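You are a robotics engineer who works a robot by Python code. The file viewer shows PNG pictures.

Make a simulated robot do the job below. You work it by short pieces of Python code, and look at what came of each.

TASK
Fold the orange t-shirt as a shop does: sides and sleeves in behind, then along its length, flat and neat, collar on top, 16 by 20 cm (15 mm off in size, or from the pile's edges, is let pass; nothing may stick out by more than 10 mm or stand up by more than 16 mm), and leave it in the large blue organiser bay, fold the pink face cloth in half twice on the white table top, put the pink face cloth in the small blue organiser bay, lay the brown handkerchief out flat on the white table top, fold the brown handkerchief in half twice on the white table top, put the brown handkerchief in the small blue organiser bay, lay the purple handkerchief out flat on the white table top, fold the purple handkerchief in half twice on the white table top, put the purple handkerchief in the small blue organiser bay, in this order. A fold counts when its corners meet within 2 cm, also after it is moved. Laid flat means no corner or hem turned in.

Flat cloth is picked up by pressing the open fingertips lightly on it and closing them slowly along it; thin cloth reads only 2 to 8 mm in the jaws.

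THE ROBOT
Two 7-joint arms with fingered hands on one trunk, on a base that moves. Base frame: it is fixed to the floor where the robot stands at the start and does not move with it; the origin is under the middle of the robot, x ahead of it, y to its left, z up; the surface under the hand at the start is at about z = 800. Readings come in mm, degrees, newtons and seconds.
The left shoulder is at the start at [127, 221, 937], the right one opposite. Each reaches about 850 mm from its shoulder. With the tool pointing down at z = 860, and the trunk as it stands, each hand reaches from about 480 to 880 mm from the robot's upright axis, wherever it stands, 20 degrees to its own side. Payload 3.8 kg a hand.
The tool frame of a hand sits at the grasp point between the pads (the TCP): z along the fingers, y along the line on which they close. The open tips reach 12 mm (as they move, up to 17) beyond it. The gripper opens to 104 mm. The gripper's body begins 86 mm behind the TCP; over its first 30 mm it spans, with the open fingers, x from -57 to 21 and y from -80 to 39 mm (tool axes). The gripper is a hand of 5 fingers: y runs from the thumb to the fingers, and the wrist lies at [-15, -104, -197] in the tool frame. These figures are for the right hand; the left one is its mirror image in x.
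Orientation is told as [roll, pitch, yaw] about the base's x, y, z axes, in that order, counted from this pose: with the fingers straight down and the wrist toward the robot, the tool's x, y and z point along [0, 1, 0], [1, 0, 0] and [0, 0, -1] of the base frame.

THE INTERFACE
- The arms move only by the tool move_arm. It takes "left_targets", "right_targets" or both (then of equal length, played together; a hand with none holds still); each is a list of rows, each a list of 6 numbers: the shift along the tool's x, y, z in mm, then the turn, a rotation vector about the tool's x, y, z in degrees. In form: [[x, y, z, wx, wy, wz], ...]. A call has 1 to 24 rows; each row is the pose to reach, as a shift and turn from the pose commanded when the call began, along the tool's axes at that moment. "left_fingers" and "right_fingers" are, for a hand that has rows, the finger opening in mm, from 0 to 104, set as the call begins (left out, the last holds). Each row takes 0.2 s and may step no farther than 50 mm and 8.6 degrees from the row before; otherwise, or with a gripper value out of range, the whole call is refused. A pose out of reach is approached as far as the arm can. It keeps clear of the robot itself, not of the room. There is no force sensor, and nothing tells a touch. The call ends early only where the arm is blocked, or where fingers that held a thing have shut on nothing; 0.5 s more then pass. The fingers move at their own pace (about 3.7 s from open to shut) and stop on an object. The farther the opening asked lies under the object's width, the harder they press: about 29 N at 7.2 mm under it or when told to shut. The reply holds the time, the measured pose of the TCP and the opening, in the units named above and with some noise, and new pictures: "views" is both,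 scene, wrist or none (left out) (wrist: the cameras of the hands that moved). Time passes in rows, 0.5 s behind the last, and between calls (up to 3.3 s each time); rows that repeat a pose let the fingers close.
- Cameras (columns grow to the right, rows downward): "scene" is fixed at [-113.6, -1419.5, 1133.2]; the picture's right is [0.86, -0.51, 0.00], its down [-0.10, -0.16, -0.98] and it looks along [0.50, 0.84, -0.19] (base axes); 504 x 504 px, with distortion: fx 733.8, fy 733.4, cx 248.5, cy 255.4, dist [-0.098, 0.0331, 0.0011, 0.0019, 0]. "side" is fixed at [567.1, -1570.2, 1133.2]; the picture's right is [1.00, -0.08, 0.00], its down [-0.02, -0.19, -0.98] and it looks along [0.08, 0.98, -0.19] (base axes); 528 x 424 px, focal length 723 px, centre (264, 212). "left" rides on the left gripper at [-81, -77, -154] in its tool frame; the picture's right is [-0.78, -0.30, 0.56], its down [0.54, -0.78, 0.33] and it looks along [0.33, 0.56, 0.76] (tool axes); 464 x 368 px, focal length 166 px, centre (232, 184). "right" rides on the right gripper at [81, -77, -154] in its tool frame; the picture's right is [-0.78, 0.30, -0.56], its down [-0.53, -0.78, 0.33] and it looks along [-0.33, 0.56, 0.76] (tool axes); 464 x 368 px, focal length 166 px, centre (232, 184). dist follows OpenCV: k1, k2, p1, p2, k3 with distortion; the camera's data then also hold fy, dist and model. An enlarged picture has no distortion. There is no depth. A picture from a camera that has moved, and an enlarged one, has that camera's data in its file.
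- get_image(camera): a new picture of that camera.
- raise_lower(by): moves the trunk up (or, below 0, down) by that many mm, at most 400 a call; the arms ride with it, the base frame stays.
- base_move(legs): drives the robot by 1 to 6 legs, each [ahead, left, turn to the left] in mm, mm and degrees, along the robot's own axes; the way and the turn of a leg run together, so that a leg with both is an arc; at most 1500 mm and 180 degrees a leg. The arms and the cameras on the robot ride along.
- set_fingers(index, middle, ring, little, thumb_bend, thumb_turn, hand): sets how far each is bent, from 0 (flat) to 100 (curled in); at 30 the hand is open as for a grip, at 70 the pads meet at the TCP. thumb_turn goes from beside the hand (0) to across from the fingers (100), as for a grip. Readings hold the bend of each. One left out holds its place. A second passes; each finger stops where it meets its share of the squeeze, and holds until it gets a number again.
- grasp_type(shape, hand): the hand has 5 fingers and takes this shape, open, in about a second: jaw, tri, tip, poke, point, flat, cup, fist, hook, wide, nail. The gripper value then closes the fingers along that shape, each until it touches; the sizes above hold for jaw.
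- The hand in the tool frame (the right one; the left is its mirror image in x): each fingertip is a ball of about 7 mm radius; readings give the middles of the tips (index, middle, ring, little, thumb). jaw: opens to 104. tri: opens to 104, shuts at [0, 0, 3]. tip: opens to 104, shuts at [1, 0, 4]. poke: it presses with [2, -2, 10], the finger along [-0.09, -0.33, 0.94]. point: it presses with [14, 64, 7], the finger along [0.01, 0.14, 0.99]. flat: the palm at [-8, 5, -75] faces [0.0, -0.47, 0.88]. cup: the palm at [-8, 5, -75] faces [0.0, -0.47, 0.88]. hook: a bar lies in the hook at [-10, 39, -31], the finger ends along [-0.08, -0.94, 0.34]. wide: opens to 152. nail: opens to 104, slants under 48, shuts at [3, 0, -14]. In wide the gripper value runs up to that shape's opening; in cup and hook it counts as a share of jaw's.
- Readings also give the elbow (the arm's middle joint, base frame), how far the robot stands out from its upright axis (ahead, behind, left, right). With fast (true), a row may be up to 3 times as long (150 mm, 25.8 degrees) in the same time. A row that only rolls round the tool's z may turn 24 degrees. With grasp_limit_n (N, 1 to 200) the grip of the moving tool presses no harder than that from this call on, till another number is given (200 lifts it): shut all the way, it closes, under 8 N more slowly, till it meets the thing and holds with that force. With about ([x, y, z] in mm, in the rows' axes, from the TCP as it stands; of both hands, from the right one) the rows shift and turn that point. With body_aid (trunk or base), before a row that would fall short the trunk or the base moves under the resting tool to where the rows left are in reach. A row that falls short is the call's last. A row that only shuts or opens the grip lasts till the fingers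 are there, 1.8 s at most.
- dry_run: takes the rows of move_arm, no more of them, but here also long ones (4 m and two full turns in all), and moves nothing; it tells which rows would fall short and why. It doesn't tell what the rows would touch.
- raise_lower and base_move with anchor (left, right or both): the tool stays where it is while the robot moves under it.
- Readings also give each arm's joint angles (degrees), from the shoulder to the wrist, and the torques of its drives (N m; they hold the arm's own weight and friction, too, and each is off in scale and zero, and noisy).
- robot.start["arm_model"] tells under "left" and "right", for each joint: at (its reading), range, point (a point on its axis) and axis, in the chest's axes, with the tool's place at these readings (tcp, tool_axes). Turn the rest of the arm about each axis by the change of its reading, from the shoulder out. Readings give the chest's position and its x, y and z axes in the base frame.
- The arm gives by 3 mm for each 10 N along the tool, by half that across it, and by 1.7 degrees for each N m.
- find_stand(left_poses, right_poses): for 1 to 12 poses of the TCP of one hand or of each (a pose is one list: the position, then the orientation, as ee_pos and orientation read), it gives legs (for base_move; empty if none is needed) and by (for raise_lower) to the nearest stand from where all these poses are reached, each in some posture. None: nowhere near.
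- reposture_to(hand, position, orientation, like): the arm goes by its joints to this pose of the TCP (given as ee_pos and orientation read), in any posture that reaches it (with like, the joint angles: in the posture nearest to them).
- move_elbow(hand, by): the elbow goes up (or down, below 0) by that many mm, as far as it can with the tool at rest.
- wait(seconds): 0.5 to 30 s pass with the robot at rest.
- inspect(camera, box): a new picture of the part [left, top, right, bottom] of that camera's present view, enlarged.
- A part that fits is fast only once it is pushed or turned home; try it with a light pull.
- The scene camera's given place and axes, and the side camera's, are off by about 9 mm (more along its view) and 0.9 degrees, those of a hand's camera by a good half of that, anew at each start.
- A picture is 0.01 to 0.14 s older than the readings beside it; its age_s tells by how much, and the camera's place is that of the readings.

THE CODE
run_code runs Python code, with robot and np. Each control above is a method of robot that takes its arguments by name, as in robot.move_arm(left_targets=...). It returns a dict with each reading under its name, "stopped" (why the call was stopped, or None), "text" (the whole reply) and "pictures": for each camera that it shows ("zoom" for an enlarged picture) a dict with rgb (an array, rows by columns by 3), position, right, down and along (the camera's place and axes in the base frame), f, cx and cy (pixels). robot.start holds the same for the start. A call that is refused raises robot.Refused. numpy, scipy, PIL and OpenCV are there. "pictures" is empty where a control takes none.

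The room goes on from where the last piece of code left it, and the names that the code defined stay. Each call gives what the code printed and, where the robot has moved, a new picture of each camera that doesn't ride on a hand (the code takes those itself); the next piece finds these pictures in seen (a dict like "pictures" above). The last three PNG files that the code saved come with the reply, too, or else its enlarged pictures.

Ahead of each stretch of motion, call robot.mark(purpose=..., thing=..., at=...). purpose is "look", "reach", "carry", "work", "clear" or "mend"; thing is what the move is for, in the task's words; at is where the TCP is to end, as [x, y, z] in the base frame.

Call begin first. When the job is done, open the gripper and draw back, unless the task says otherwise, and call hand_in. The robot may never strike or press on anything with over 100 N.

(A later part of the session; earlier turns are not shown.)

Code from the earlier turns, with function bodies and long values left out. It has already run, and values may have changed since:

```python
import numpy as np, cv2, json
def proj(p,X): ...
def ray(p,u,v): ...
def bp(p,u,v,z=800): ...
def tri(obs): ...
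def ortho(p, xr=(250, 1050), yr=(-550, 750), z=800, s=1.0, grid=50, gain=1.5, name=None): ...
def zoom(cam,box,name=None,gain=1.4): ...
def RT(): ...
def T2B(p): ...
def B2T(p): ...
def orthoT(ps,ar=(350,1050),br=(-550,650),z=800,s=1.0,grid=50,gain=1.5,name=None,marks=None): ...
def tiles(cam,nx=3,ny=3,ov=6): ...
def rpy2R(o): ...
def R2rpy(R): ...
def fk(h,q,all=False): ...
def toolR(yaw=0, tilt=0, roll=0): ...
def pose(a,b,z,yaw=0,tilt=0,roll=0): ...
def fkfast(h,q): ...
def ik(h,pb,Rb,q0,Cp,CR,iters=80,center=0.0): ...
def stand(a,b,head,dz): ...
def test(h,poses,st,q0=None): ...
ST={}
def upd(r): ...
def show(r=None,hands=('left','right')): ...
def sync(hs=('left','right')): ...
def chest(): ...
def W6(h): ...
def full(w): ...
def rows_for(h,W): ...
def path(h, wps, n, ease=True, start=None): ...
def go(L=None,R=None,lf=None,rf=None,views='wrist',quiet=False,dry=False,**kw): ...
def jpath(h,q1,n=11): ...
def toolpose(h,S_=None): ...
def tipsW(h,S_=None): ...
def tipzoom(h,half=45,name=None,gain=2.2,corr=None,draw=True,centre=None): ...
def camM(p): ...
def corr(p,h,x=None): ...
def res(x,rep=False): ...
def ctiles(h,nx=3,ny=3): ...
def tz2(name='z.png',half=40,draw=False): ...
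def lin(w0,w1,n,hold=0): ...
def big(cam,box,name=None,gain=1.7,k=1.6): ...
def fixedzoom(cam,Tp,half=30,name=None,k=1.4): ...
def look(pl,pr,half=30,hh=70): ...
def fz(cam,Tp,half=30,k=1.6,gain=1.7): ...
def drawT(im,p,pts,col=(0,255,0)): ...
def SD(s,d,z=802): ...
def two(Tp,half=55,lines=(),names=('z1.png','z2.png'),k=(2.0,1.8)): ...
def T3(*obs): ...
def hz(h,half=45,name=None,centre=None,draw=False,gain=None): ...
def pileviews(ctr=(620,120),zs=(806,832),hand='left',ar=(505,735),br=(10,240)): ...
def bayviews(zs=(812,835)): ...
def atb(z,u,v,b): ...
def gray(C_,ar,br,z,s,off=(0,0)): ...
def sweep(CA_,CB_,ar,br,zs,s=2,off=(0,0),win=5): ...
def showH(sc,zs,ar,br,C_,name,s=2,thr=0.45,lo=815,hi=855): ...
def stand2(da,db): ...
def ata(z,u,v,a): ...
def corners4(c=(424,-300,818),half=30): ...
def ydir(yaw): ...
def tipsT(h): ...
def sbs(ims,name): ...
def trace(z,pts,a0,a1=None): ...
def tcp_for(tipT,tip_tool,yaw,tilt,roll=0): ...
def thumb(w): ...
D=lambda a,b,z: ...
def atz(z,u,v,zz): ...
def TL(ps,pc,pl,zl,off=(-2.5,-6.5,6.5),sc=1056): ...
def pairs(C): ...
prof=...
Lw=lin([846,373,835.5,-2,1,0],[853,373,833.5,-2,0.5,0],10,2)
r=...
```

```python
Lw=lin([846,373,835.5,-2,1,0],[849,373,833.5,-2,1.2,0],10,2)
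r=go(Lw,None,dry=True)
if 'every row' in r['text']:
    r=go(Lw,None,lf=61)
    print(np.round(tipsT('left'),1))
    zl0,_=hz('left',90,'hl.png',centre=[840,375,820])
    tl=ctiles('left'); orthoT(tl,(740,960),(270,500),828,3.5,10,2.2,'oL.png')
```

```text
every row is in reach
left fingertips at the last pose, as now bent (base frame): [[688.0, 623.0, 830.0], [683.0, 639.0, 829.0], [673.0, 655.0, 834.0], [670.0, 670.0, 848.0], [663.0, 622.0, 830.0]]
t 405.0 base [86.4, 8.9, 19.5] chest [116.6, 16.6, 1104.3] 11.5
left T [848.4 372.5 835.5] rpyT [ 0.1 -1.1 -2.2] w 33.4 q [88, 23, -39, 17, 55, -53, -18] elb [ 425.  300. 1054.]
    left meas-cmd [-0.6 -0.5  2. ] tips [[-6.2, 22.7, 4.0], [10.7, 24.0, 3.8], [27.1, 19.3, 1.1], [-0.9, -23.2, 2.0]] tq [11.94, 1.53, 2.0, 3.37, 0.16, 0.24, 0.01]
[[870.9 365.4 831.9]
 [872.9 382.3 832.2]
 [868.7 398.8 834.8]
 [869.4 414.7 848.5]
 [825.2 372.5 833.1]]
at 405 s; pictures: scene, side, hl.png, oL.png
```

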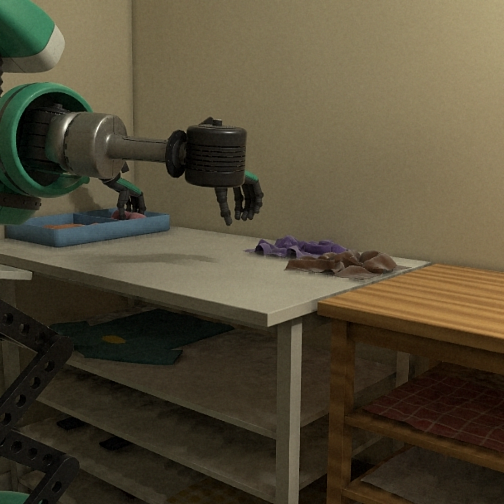

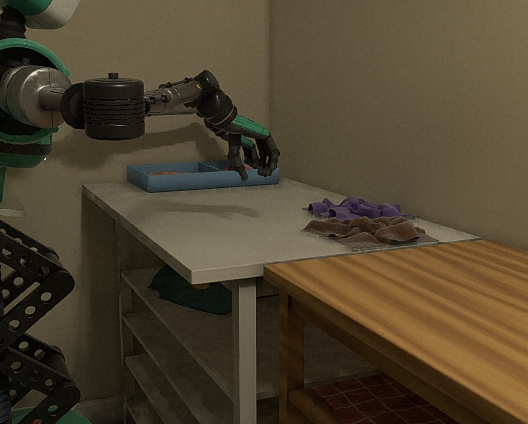

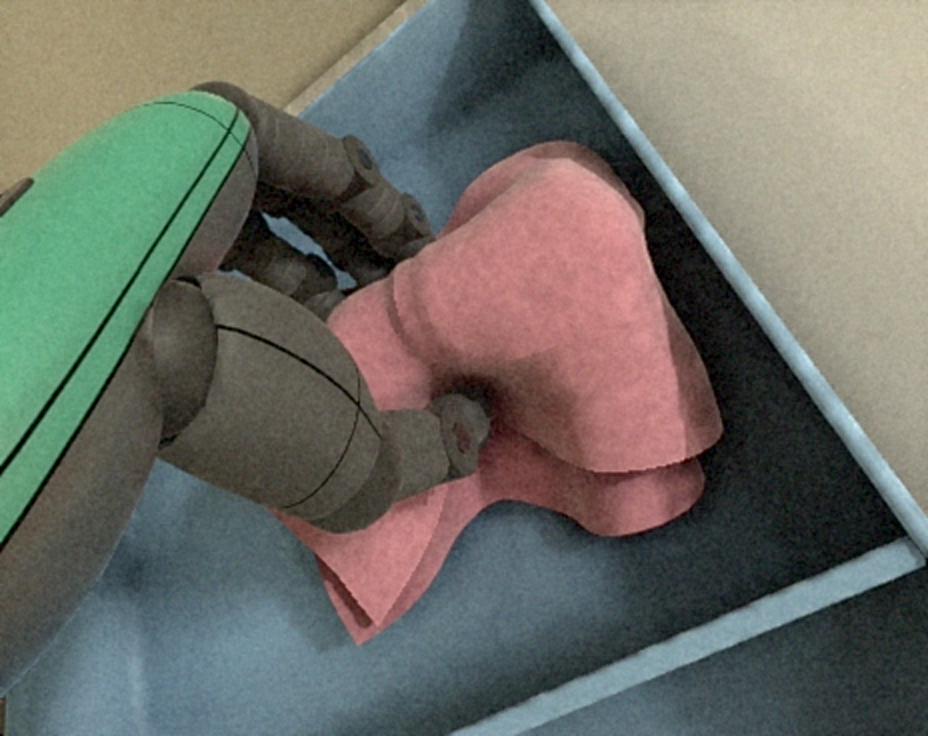

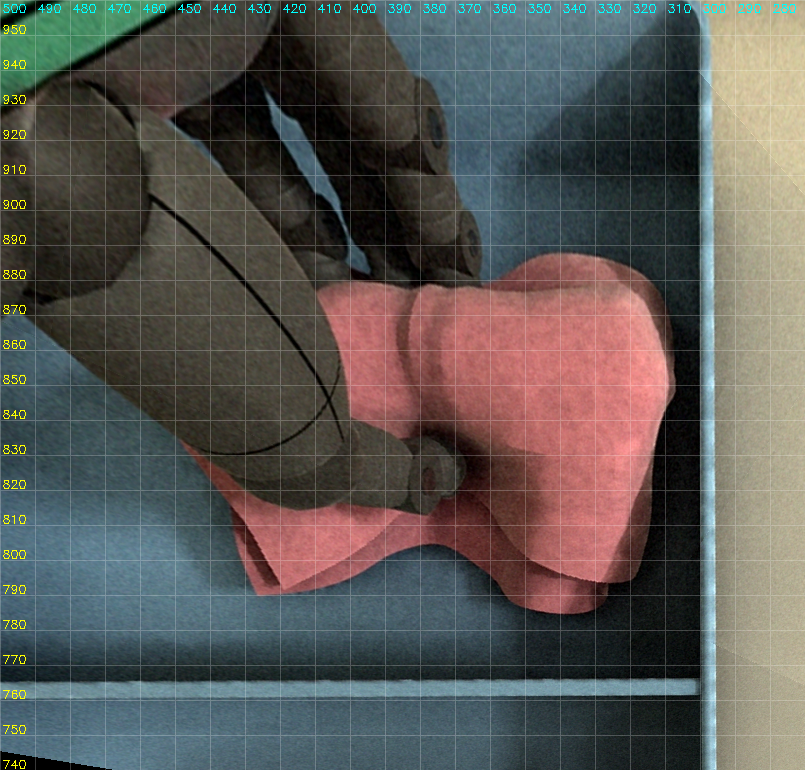

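```python
Lw=[[848,373,838,-2,1.5,0],[848,373,841,-2,1.5,0],[848,373,846,-2,2,0],[848,373,856,-2,3,0],[848,374,872,-2,6,0],[850,380,895,-2,10,0],[852,390,915,-2,14,0]]
r=go(Lw,None,dry=True)
if 'every row' in r['text']:
    r=go(Lw,None)
    zl0,_=hz('left',70,'hl.png',centre=[840,375,820])
    tl=ctiles('left'); orthoT(tl,(740,960),(270,500),828,3.5,10,2.2,'oL.png')
    zs,zc=two([850,375,850],30)
```

```text
every row is in reach
left fingertips at the last pose, as now bent (base frame): [[701.0, 646.0, 917.0], [698.0, 663.0, 918.0], [688.0, 677.0, 920.0], [681.0, 691.0, 933.0], [656.0, 639.0, 908.0]]
t 407.0 base [86.4, 8.9, 19.5] chest [116.6, 16.7, 1104.4] 11.5
left T [851.  389.3 915.7] rpyT [ -0.2 -13.8  -1.9] w 33.3 q [79, 39, -39, 49, 57, -52, -6] elb [ 381.  369. 1026.]
    left meas-cmd [-1.  -0.7  0.7] tips [[-6.2, 22.7, 4.0], [10.8, 23.3, 3.5], [26.7, 18.3, 1.8], [0.2, -24.5, 3.2]] tq [12.23, 2.35, 6.74, 3.22, 0.21, 0.79, 0.01]
at 407 s; pictures: scene, side, oL.png, z1.png, z2.png
```

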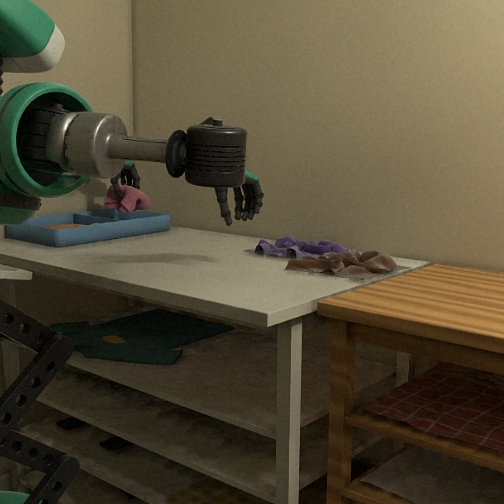

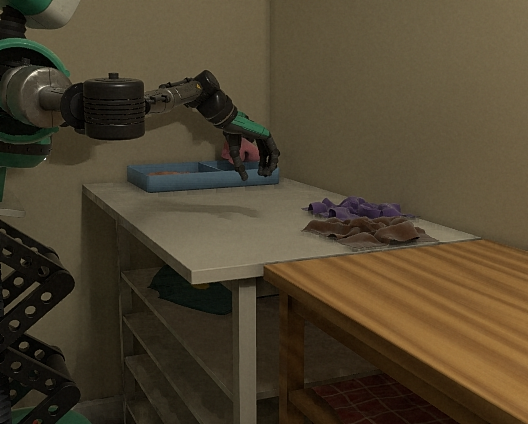

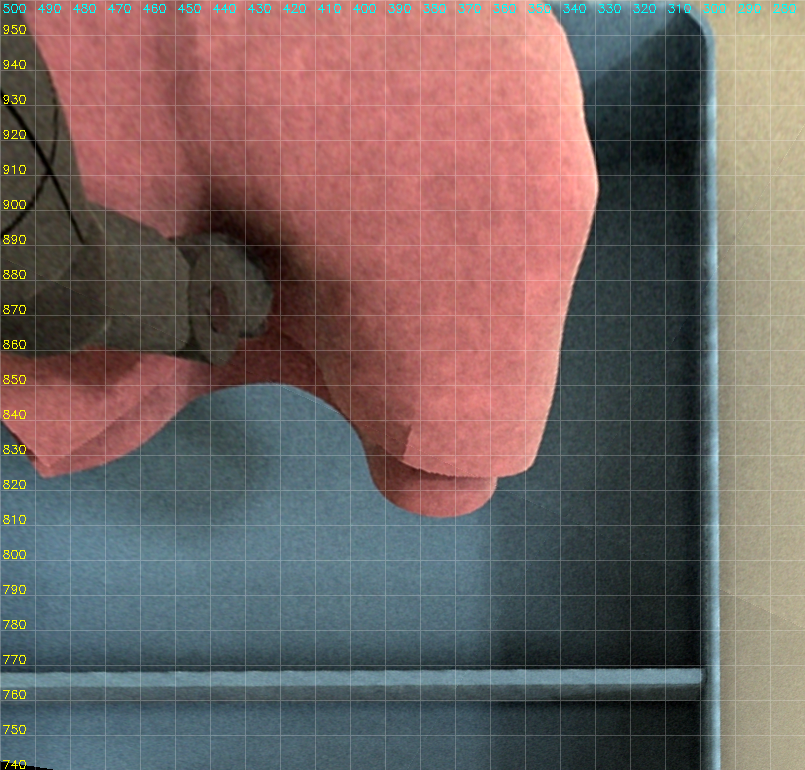

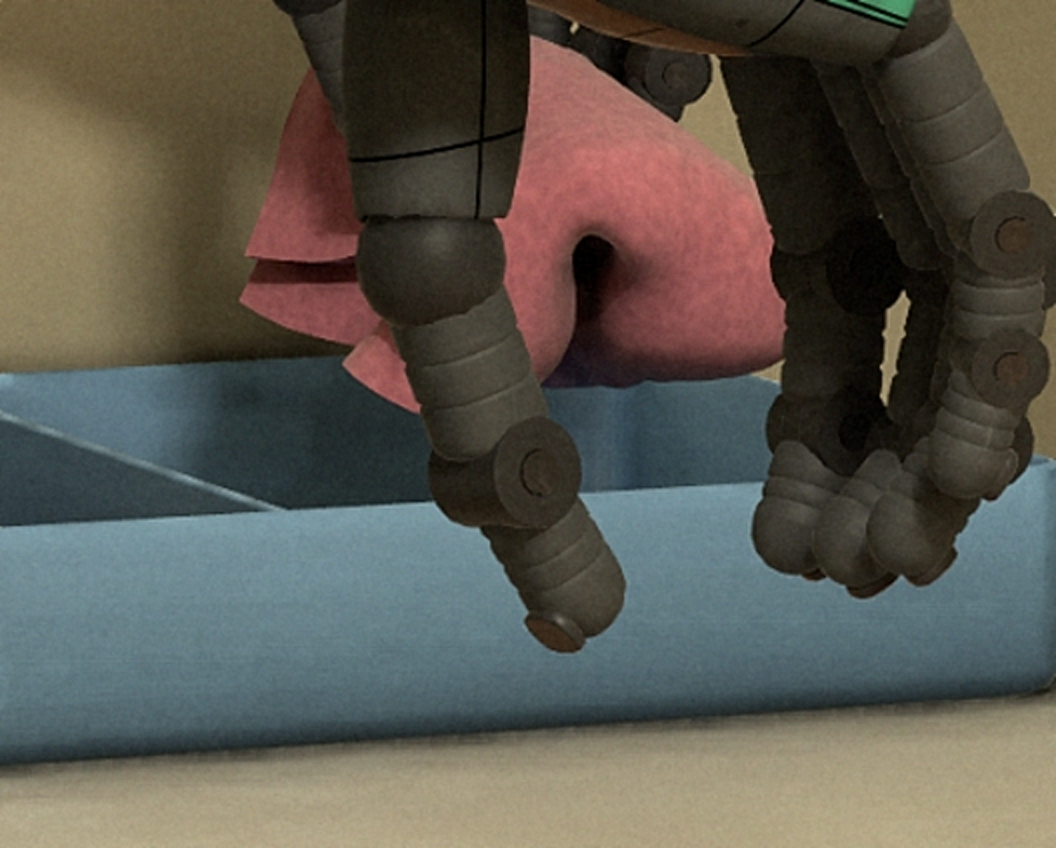

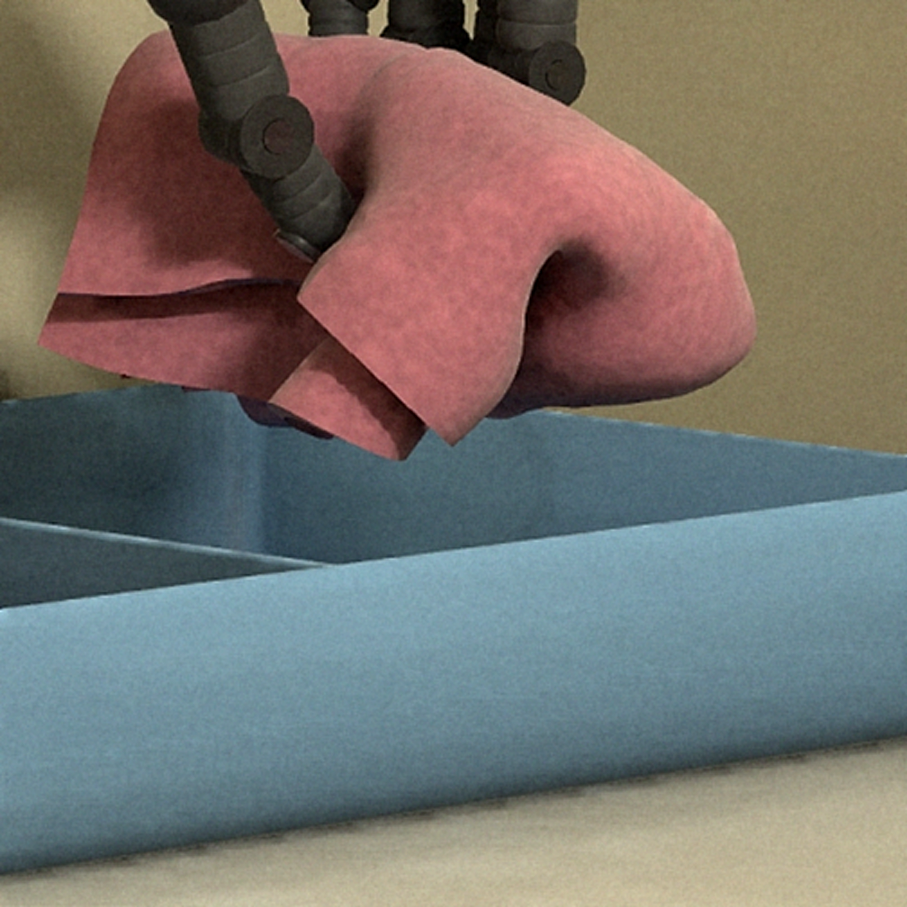

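```python
tcp=W6('left')[:3]+np.array([2,5,-8])
for n,p,q in [('C4',(247,256),(57,293)),('C3',(240,299),(38,342)),('inner',(343,366),(270,402)),('inner bot',(420,412),(403,460)),('farR',(770,365),(715,382)),('arch',(592,236),(558,250))]:
    X,e=tri(((zs,*p),(zc,*q))); print(n,np.round(B2T(X)-tcp),np.round(np.abs(np.array(e)).max()))
zl0,_=hz('left',90,'hl.png')
print(ST['left_bend'],np.round(tipsT('left'),1))
```

```text
C4 [-42.  56. -25.] 1.0
C3 [-41.  65. -36.] 1.0
inner [-47. -15. -41.] 2.0
inner bot [-43. -50. -49.] 5.0
farR [ 39. -49. -42.] 1.0
arch [ -3. -51. -12.] 1.0
[59.0, 58.0, 61.0, 62.0, 57.0, 100.0] [[873.8 382.4 917.3]
 [874.8 399.3 917.8]
 [870.1 415.4 918.2]
 [868.5 431.8 932.5]
 [828.  390.3 906.7]]
at 407 s; pictures: hl.png
```

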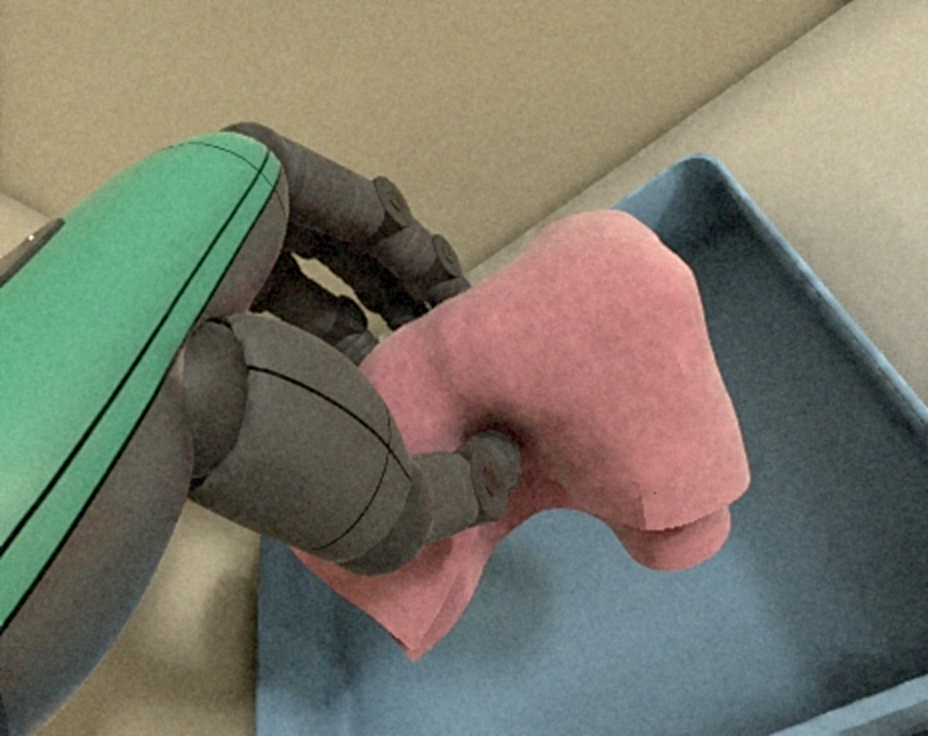

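```python
robot.mark(purpose='carry',thing='pink face cloth',at=list(map(float,T2B([848,374,870]))))
r=go(path('left',[[849,376,895,-2,9,0],[848,374,870,-2,4,0]],5),None,views=None,quiet=True)
r=go([W6('left')]*1+[W6('left')]*8,None,lf=84)
print(np.round(tipsT('left'),1))
zl0,_=hz('left',90,'hl.png',centre=[840,375,825])
tl=ctiles('left'); orthoT(tl,(740,960),(270,500),830,3.5,10,2.2,'oL.png')
zs,zc=two([850,375,850],30,names=('z2.png','z1.png'))
```

```text
t 411.3 base [86.4, 8.9, 19.5] chest [116.7, 16.6, 1104.4] 11.5
left T [846.9 373.5 871. ] rpyT [ 0.  -3.7 -2. ] w 82.6 q [84, 31, -42, 34, 56, -57, -10] elb [ 407.  334. 1039.]
    left meas-cmd [-1.1 -0.5  1. ] tips [[-5.5, 48.4, 3.3], [11.3, 49.1, 3.5], [26.5, 49.5, 0.2], [0.1, -49.6, 2.9]] tq [12.54, 1.76, 4.52, 3.47, 0.21, 0.64, 0.01]
[[895.2 366.3 870.8]
 [896.5 383.1 870.7]
 [897.3 398.3 874. ]
 [897.4 414.5 889.8]
 [797.7 375.3 864.9]]
at 411 s; pictures: scene, side, oL.png, z2.png, z1.png
```

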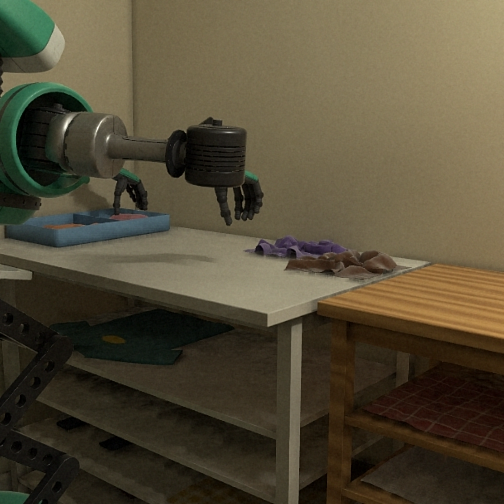

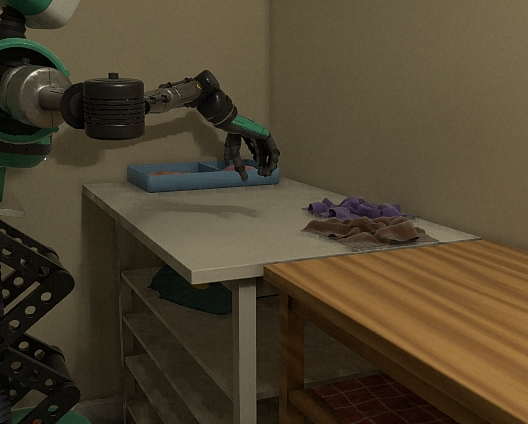

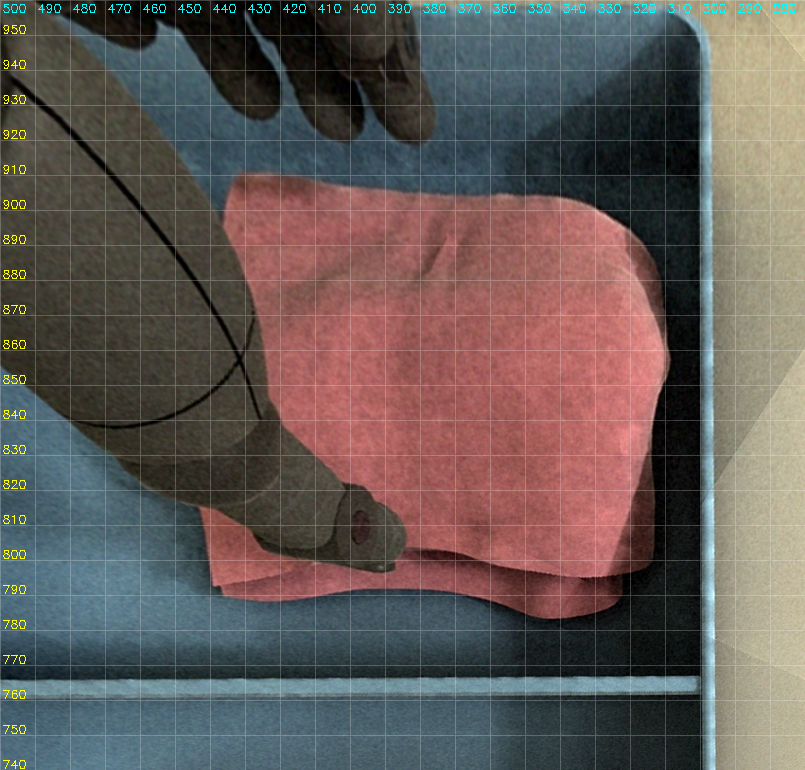

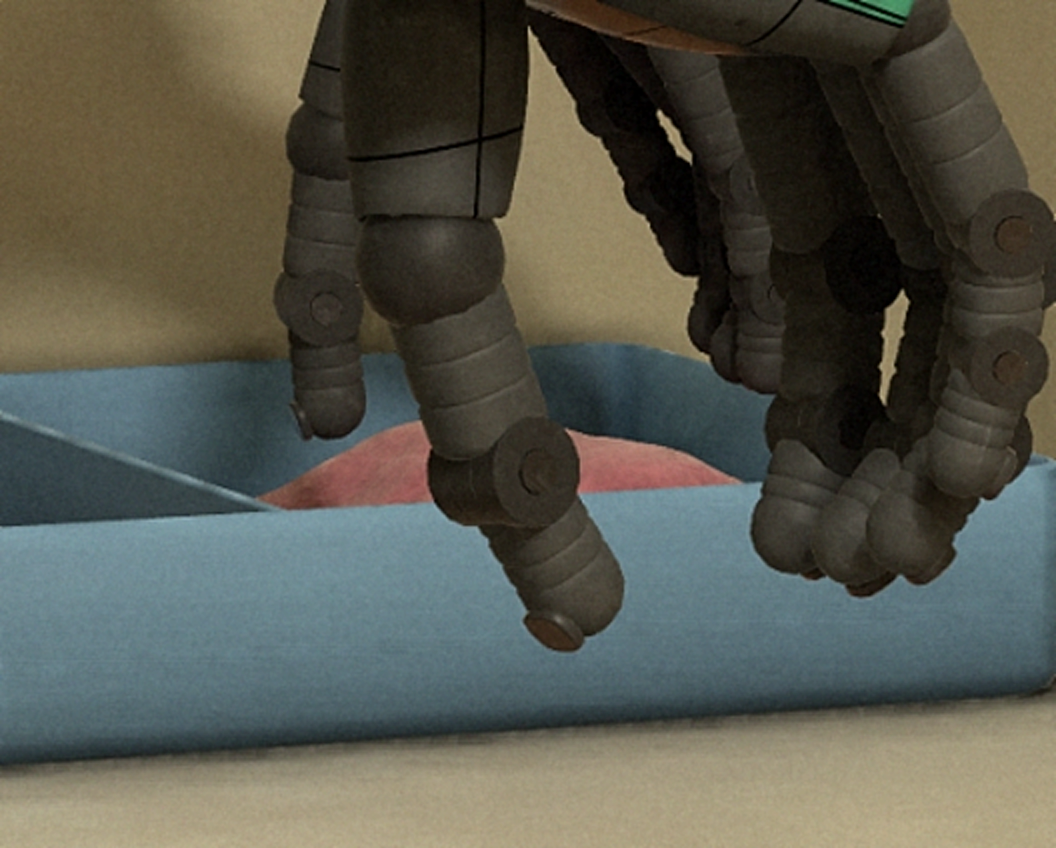

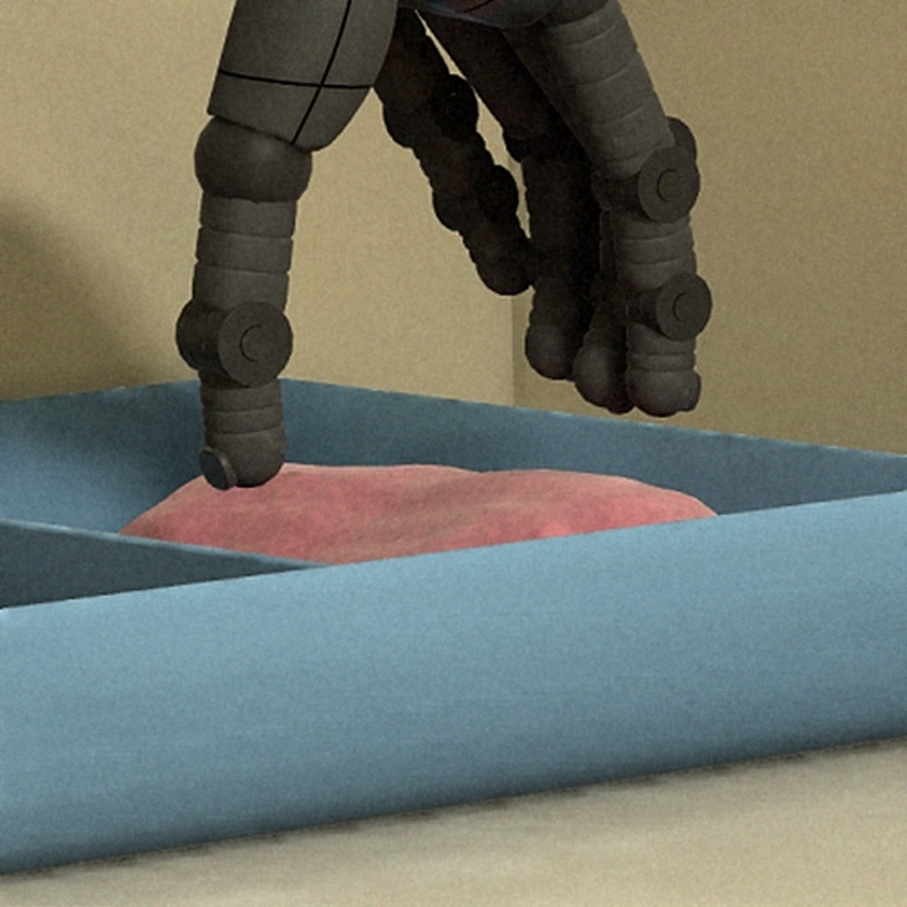

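```python
robot.mark(purpose='work',thing='pink face cloth',at=list(map(float,T2B([844,386,832]))))
Lw=[[848,375,876,-2,4,0],[847,378,880,-2,4,0],[846,381,881,-2,4,0],[845,384,880,-2,3,0],[844,386,878,-2,3,0],[844,386,875,-2,2,0],[844,386,871,-2,2,0],[844,386,866,-2,2,0],[844,386,861,-2,2,0],[844,386,855,-2,2,0],[844,386,848,-2,2,0],[844,386,841,-2,2,0],[844,386,835,-2,2,0],[844,386,831,-2,2,0],[844,386,830,-2,2,0]]
r=go(Lw,None,dry=True)
if 'every row' in r['text']:
    r=go(Lw,None,lf=20)
    tl=ctiles('left'); orthoT(tl,(740,960),(270,500),828,3.5,10,2.2,'oL.png')
```

```text
every row is in reach
left fingertips at the last pose, as now bent (base frame): [[720.0, 648.0, 829.0], [715.0, 664.0, 829.0], [711.0, 679.0, 833.0], [706.0, 695.0, 849.0], [624.0, 624.0, 826.0]]
t 414.5 base [86.3, 8.9, 19.6] chest [115.9, 16.0, 1104.6] 11.4
left T [843.6 385.4 835.2] rpyT [ 0.  -2.1 -2. ] w 19.7 q [85, 27, -40, 22, 57, -53, -17] elb [ 417.  317. 1043.]
    left meas-cmd [-0.4 -0.6  5.2] tips [[-5.6, 16.1, 4.2], [10.9, 16.6, 2.7], [27.0, 18.1, 0.0], [0.0, -18.4, 2.6]] tq [10.3, 0.66, 2.21, 2.54, 0.19, 0.19, 0.0]
at 415 s; pictures: scene, side, oL.png
```

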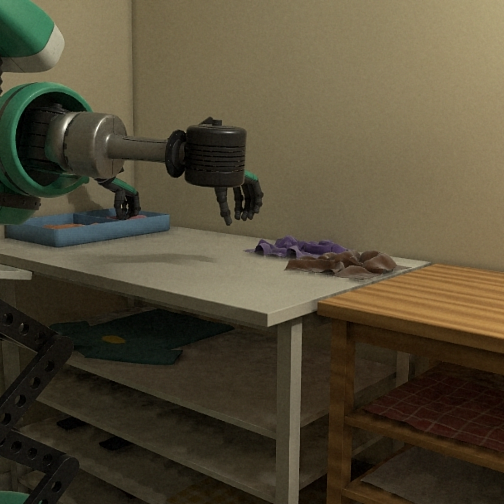

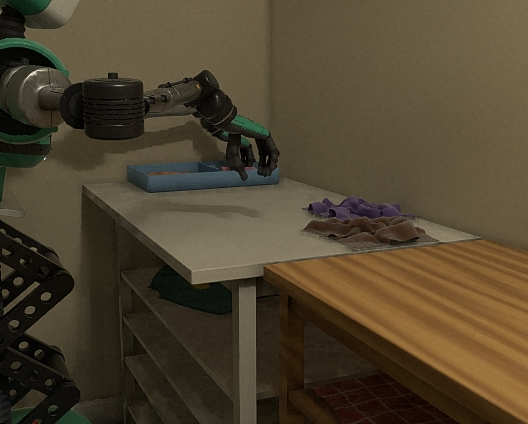

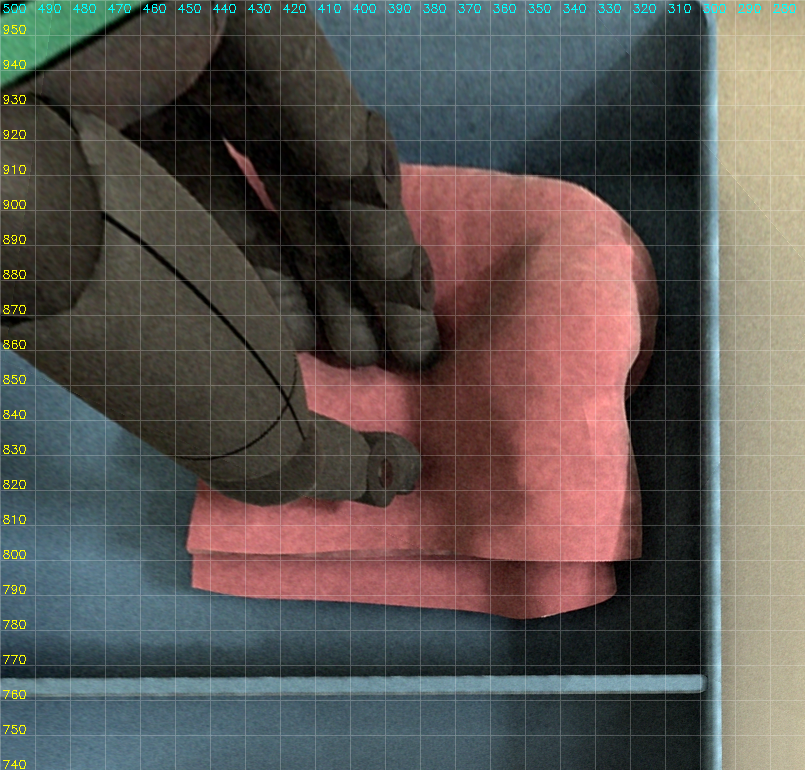

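```python
robot.mark(purpose='clear',thing='pink face cloth',at=list(map(float,T2B([830,415,905]))))
Lw=path('left',[[843,388,860,-4,5,0],[830,416,905,-20,25,0]],7)
r=go(Lw,None,dry=True)
if 'every row' in r['text']:
    r=go(Lw,None)
    zl0,_=hz('left',26,'hl.png',centre=[800,435,822],gain=3.2)
    tl=ctiles('left'); orthoT(tl,(740,960),(270,500),830,3.5,10,2.2,'oL.png')
    zs,zc=two([850,375,850],30,names=('z2.png','z1.png'))
    hz('left',26,'hl.png',centre=[800,435,822],gain=3.2)
```

```text
every row is in reach
left fingertips at the last pose, as now bent (base frame): [[665.0, 656.0, 909.0], [666.0, 673.0, 911.0], [665.0, 689.0, 914.0], [662.0, 706.0, 925.0], [634.0, 663.0, 896.0]]
t 416.5 base [86.4, 8.9, 19.5] chest [116.5, 16.7, 1105.1] 11.4
left T [828.8 415.8 906.7] rpyT [  0.3 -24.9 -20. ] w 19.8 q [70, 42, -25, 46, 84, -51, -46] elb [ 356.  388. 1002.]
    left meas-cmd [-1.2 -0.2  1.7] tips [[-6.1, 17.2, 3.9], [11.0, 17.9, 3.5], [27.0, 18.1, 0.0], [0.0, -18.4, 2.6]] tq [11.25, 3.81, 5.37, 3.71, 0.76, 0.57, -0.03]
at 416 s; pictures: scene, side, z2.png, z1.png, hl.png
```

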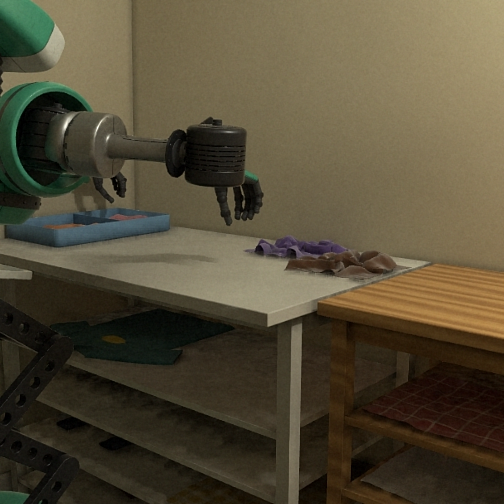

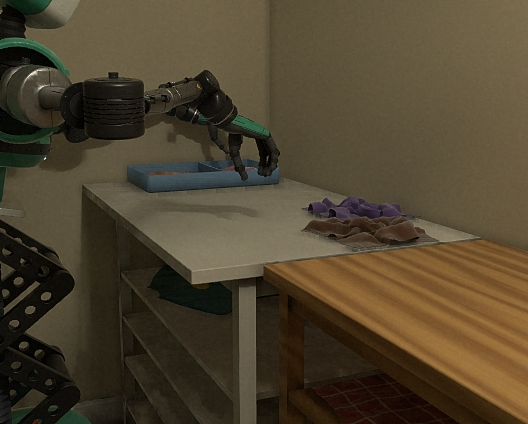

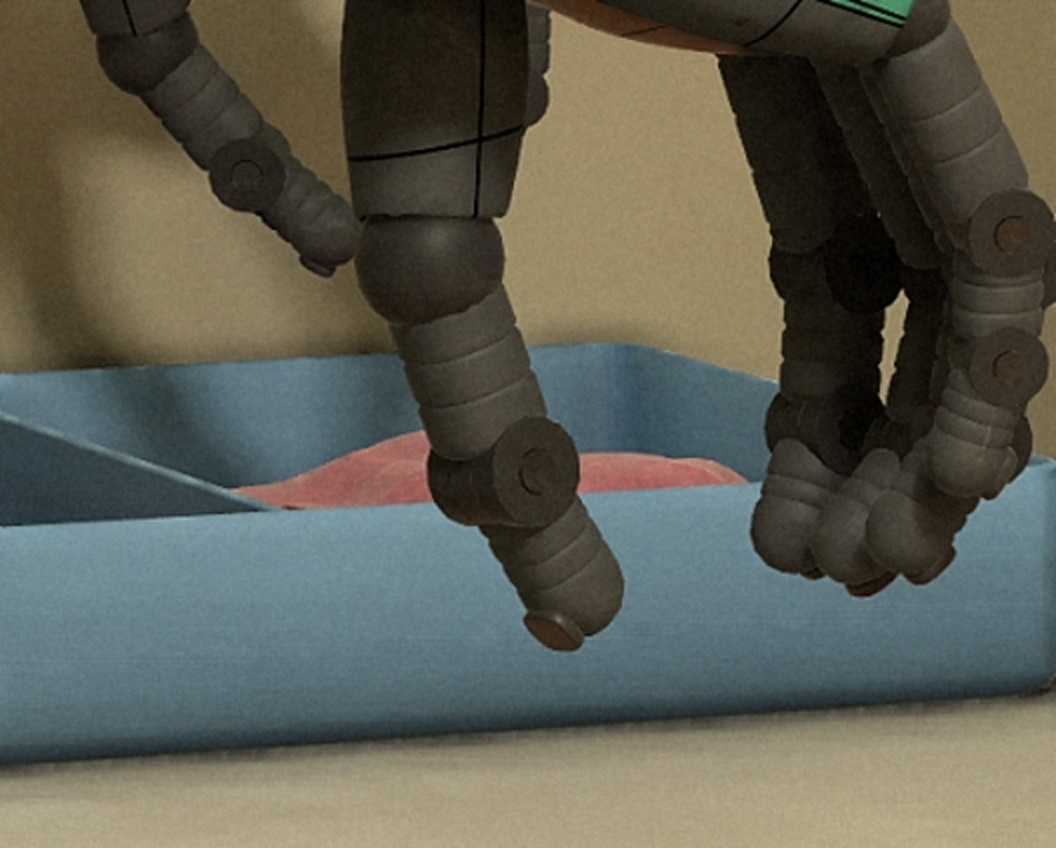

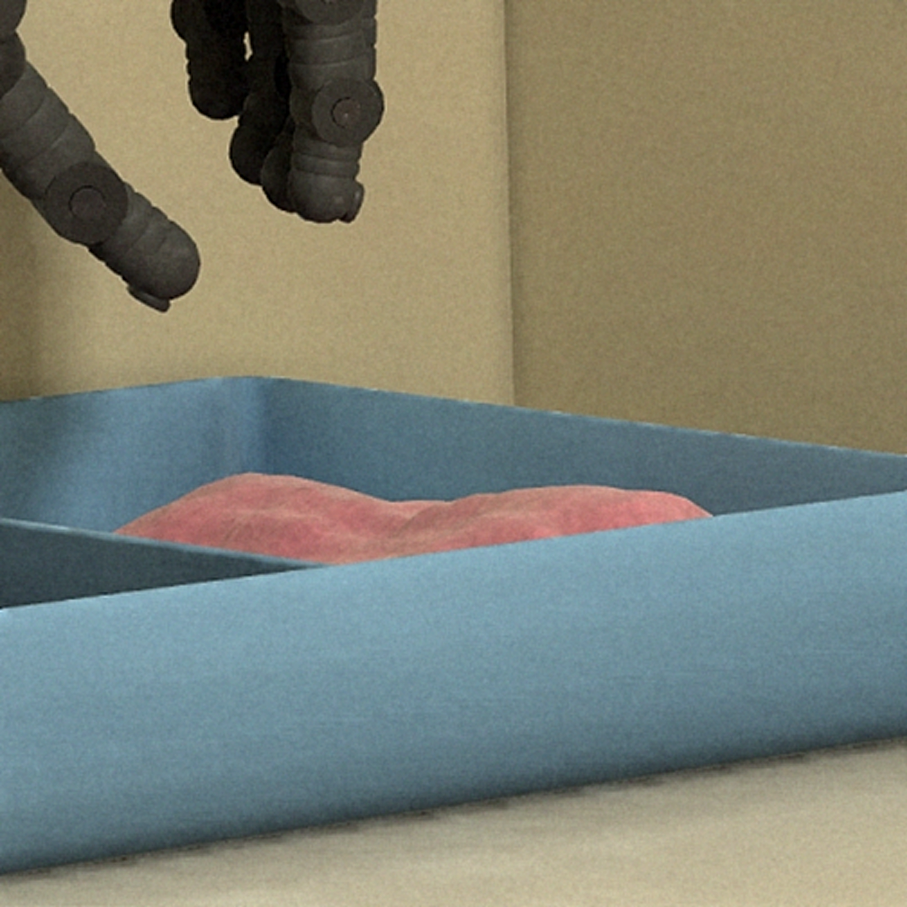

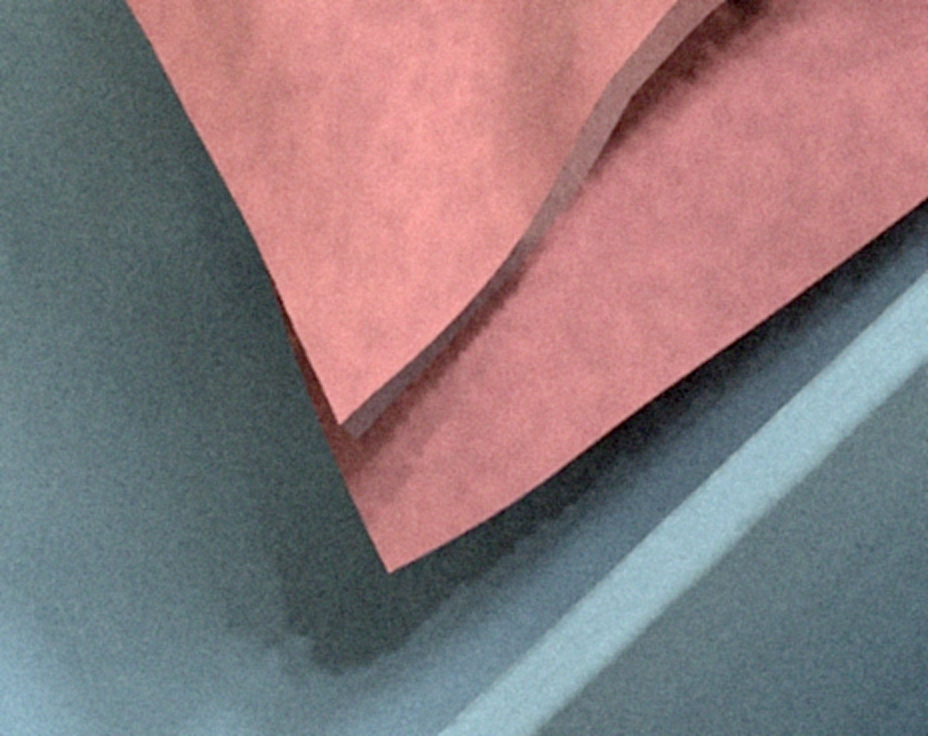

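```python
zA,_=hz('left',26,None,centre=[800,435,822],gain=3.2)
zB,_=hz('left',60,'hl.png',centre=[815,380,825],gain=3.4)
hz('left',28,'hl2.png',centre=[795,340,822],gain=4.5)
orthoT(tl,(740,960),(270,500),830,3.5,10,2.4,'oL.png')
print(B2T(zB['position']))
```

```text
[ 676.99852574  384.29979105 1014.8180474 ]
at 416 s; pictures: hl.png, hl2.png, oL.png
```

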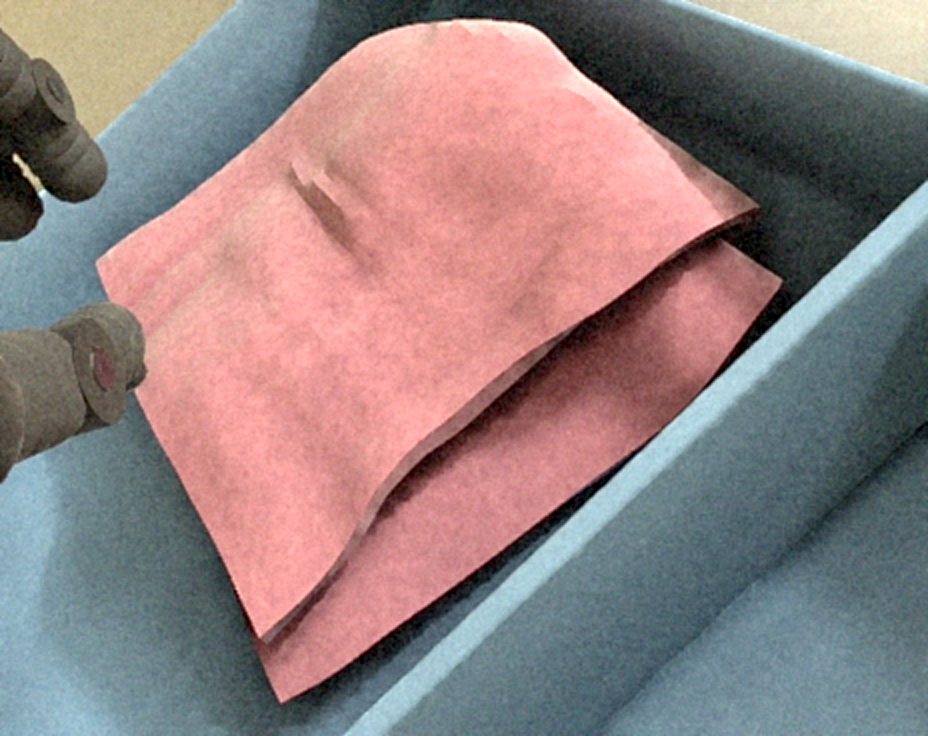

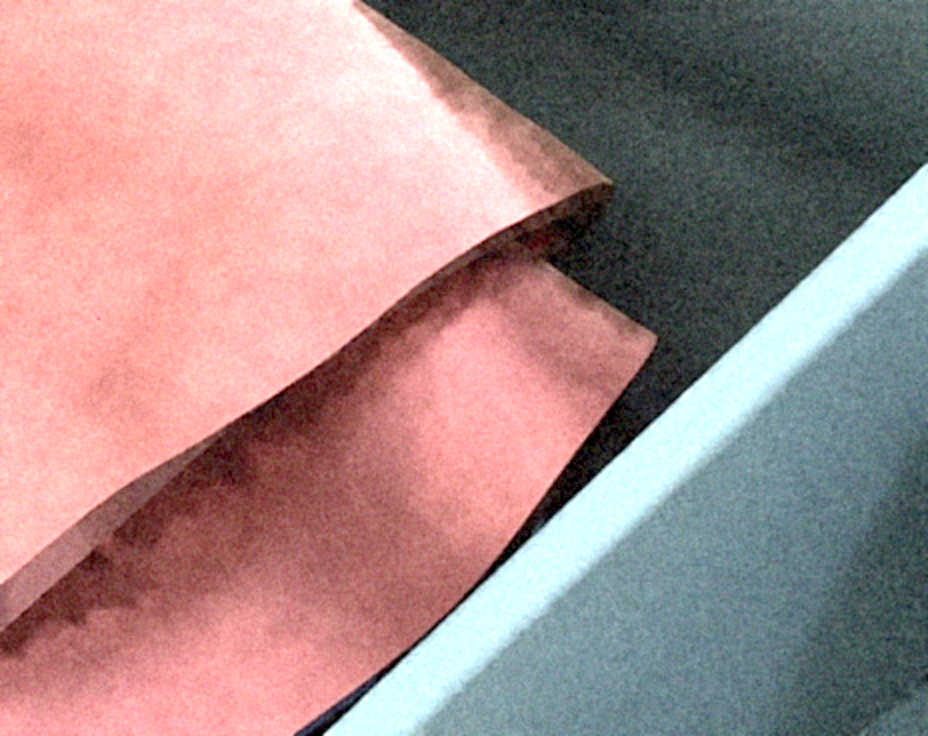

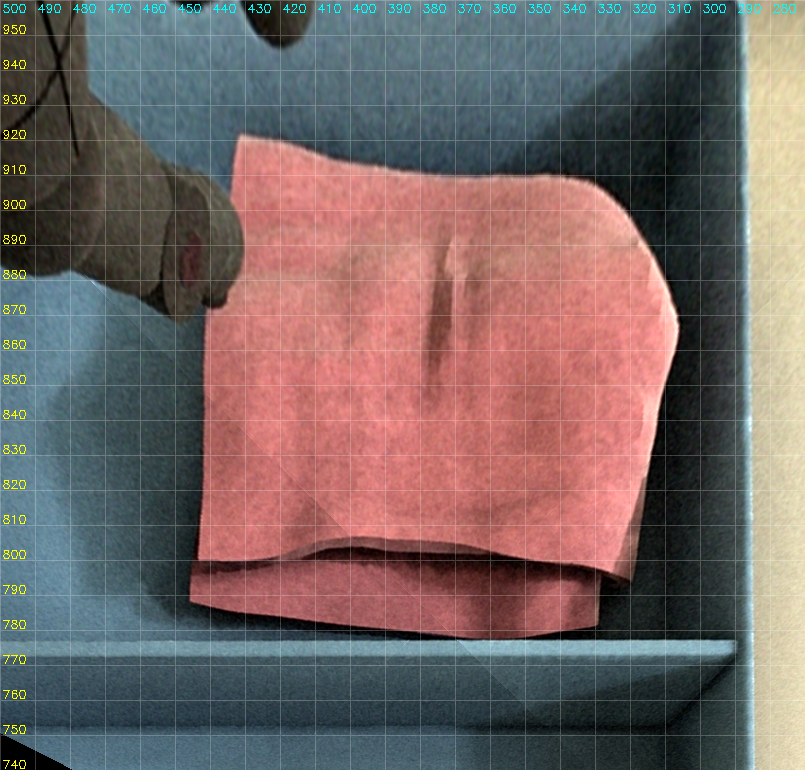

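```python
wa=tcp_for([838,422,830],[0,-18.4,2.6],-18,23); print(np.round(wa,1))
robot.mark(purpose='work',thing='pink face cloth',at=list(map(float,T2B(wa[:3]))))
Lw=list(path('left',[np.array(wa)+D(-2,0,30),wa],6))+[wa]
r=go(Lw,None,dry=True)
if 'every row' in r['text']:
    r=go(Lw,None)
    zC,_=hz('left',55,'hl.png',centre=[810,400,825],gain=3.4)
    zD,_=hz('left',26,'hl2.png',centre=[800,435,822],gain=3.8)
    print(B2T(zC['position']))
```

```text
[853.1 417.1 839.6 -18.   23.    0. ]
every row is in reach
left fingertips at the last pose, as now bent (base frame): [[687.0, 666.0, 844.0], [687.0, 683.0, 844.0], [686.0, 699.0, 848.0], [682.0, 715.0, 859.0], [655.0, 671.0, 831.0]]
t 418.1 base [86.4, 8.9, 19.6] chest [116.1, 16.3, 1105.2] 11.4
left T [852.2 416.5 843.2] rpyT [  0.3 -23.2 -18.2] w 19.8 q [78, 32, -24, 20, 84, -47, -63] elb [ 397.  345. 1023.]
    left meas-cmd [-0.9 -0.5  3.6] tips [[-6.1, 17.2, 3.9], [11.0, 17.9, 3.5], [27.0, 18.1, 0.0], [-0.2, -17.3, 2.8]] tq [10.87, 1.97, 2.29, 3.64, 0.62, 0.26, -0.03]
[704.67452933 378.85782935 955.05523726]
at 418 s; pictures: scene, side, hl.png, hl2.png
```

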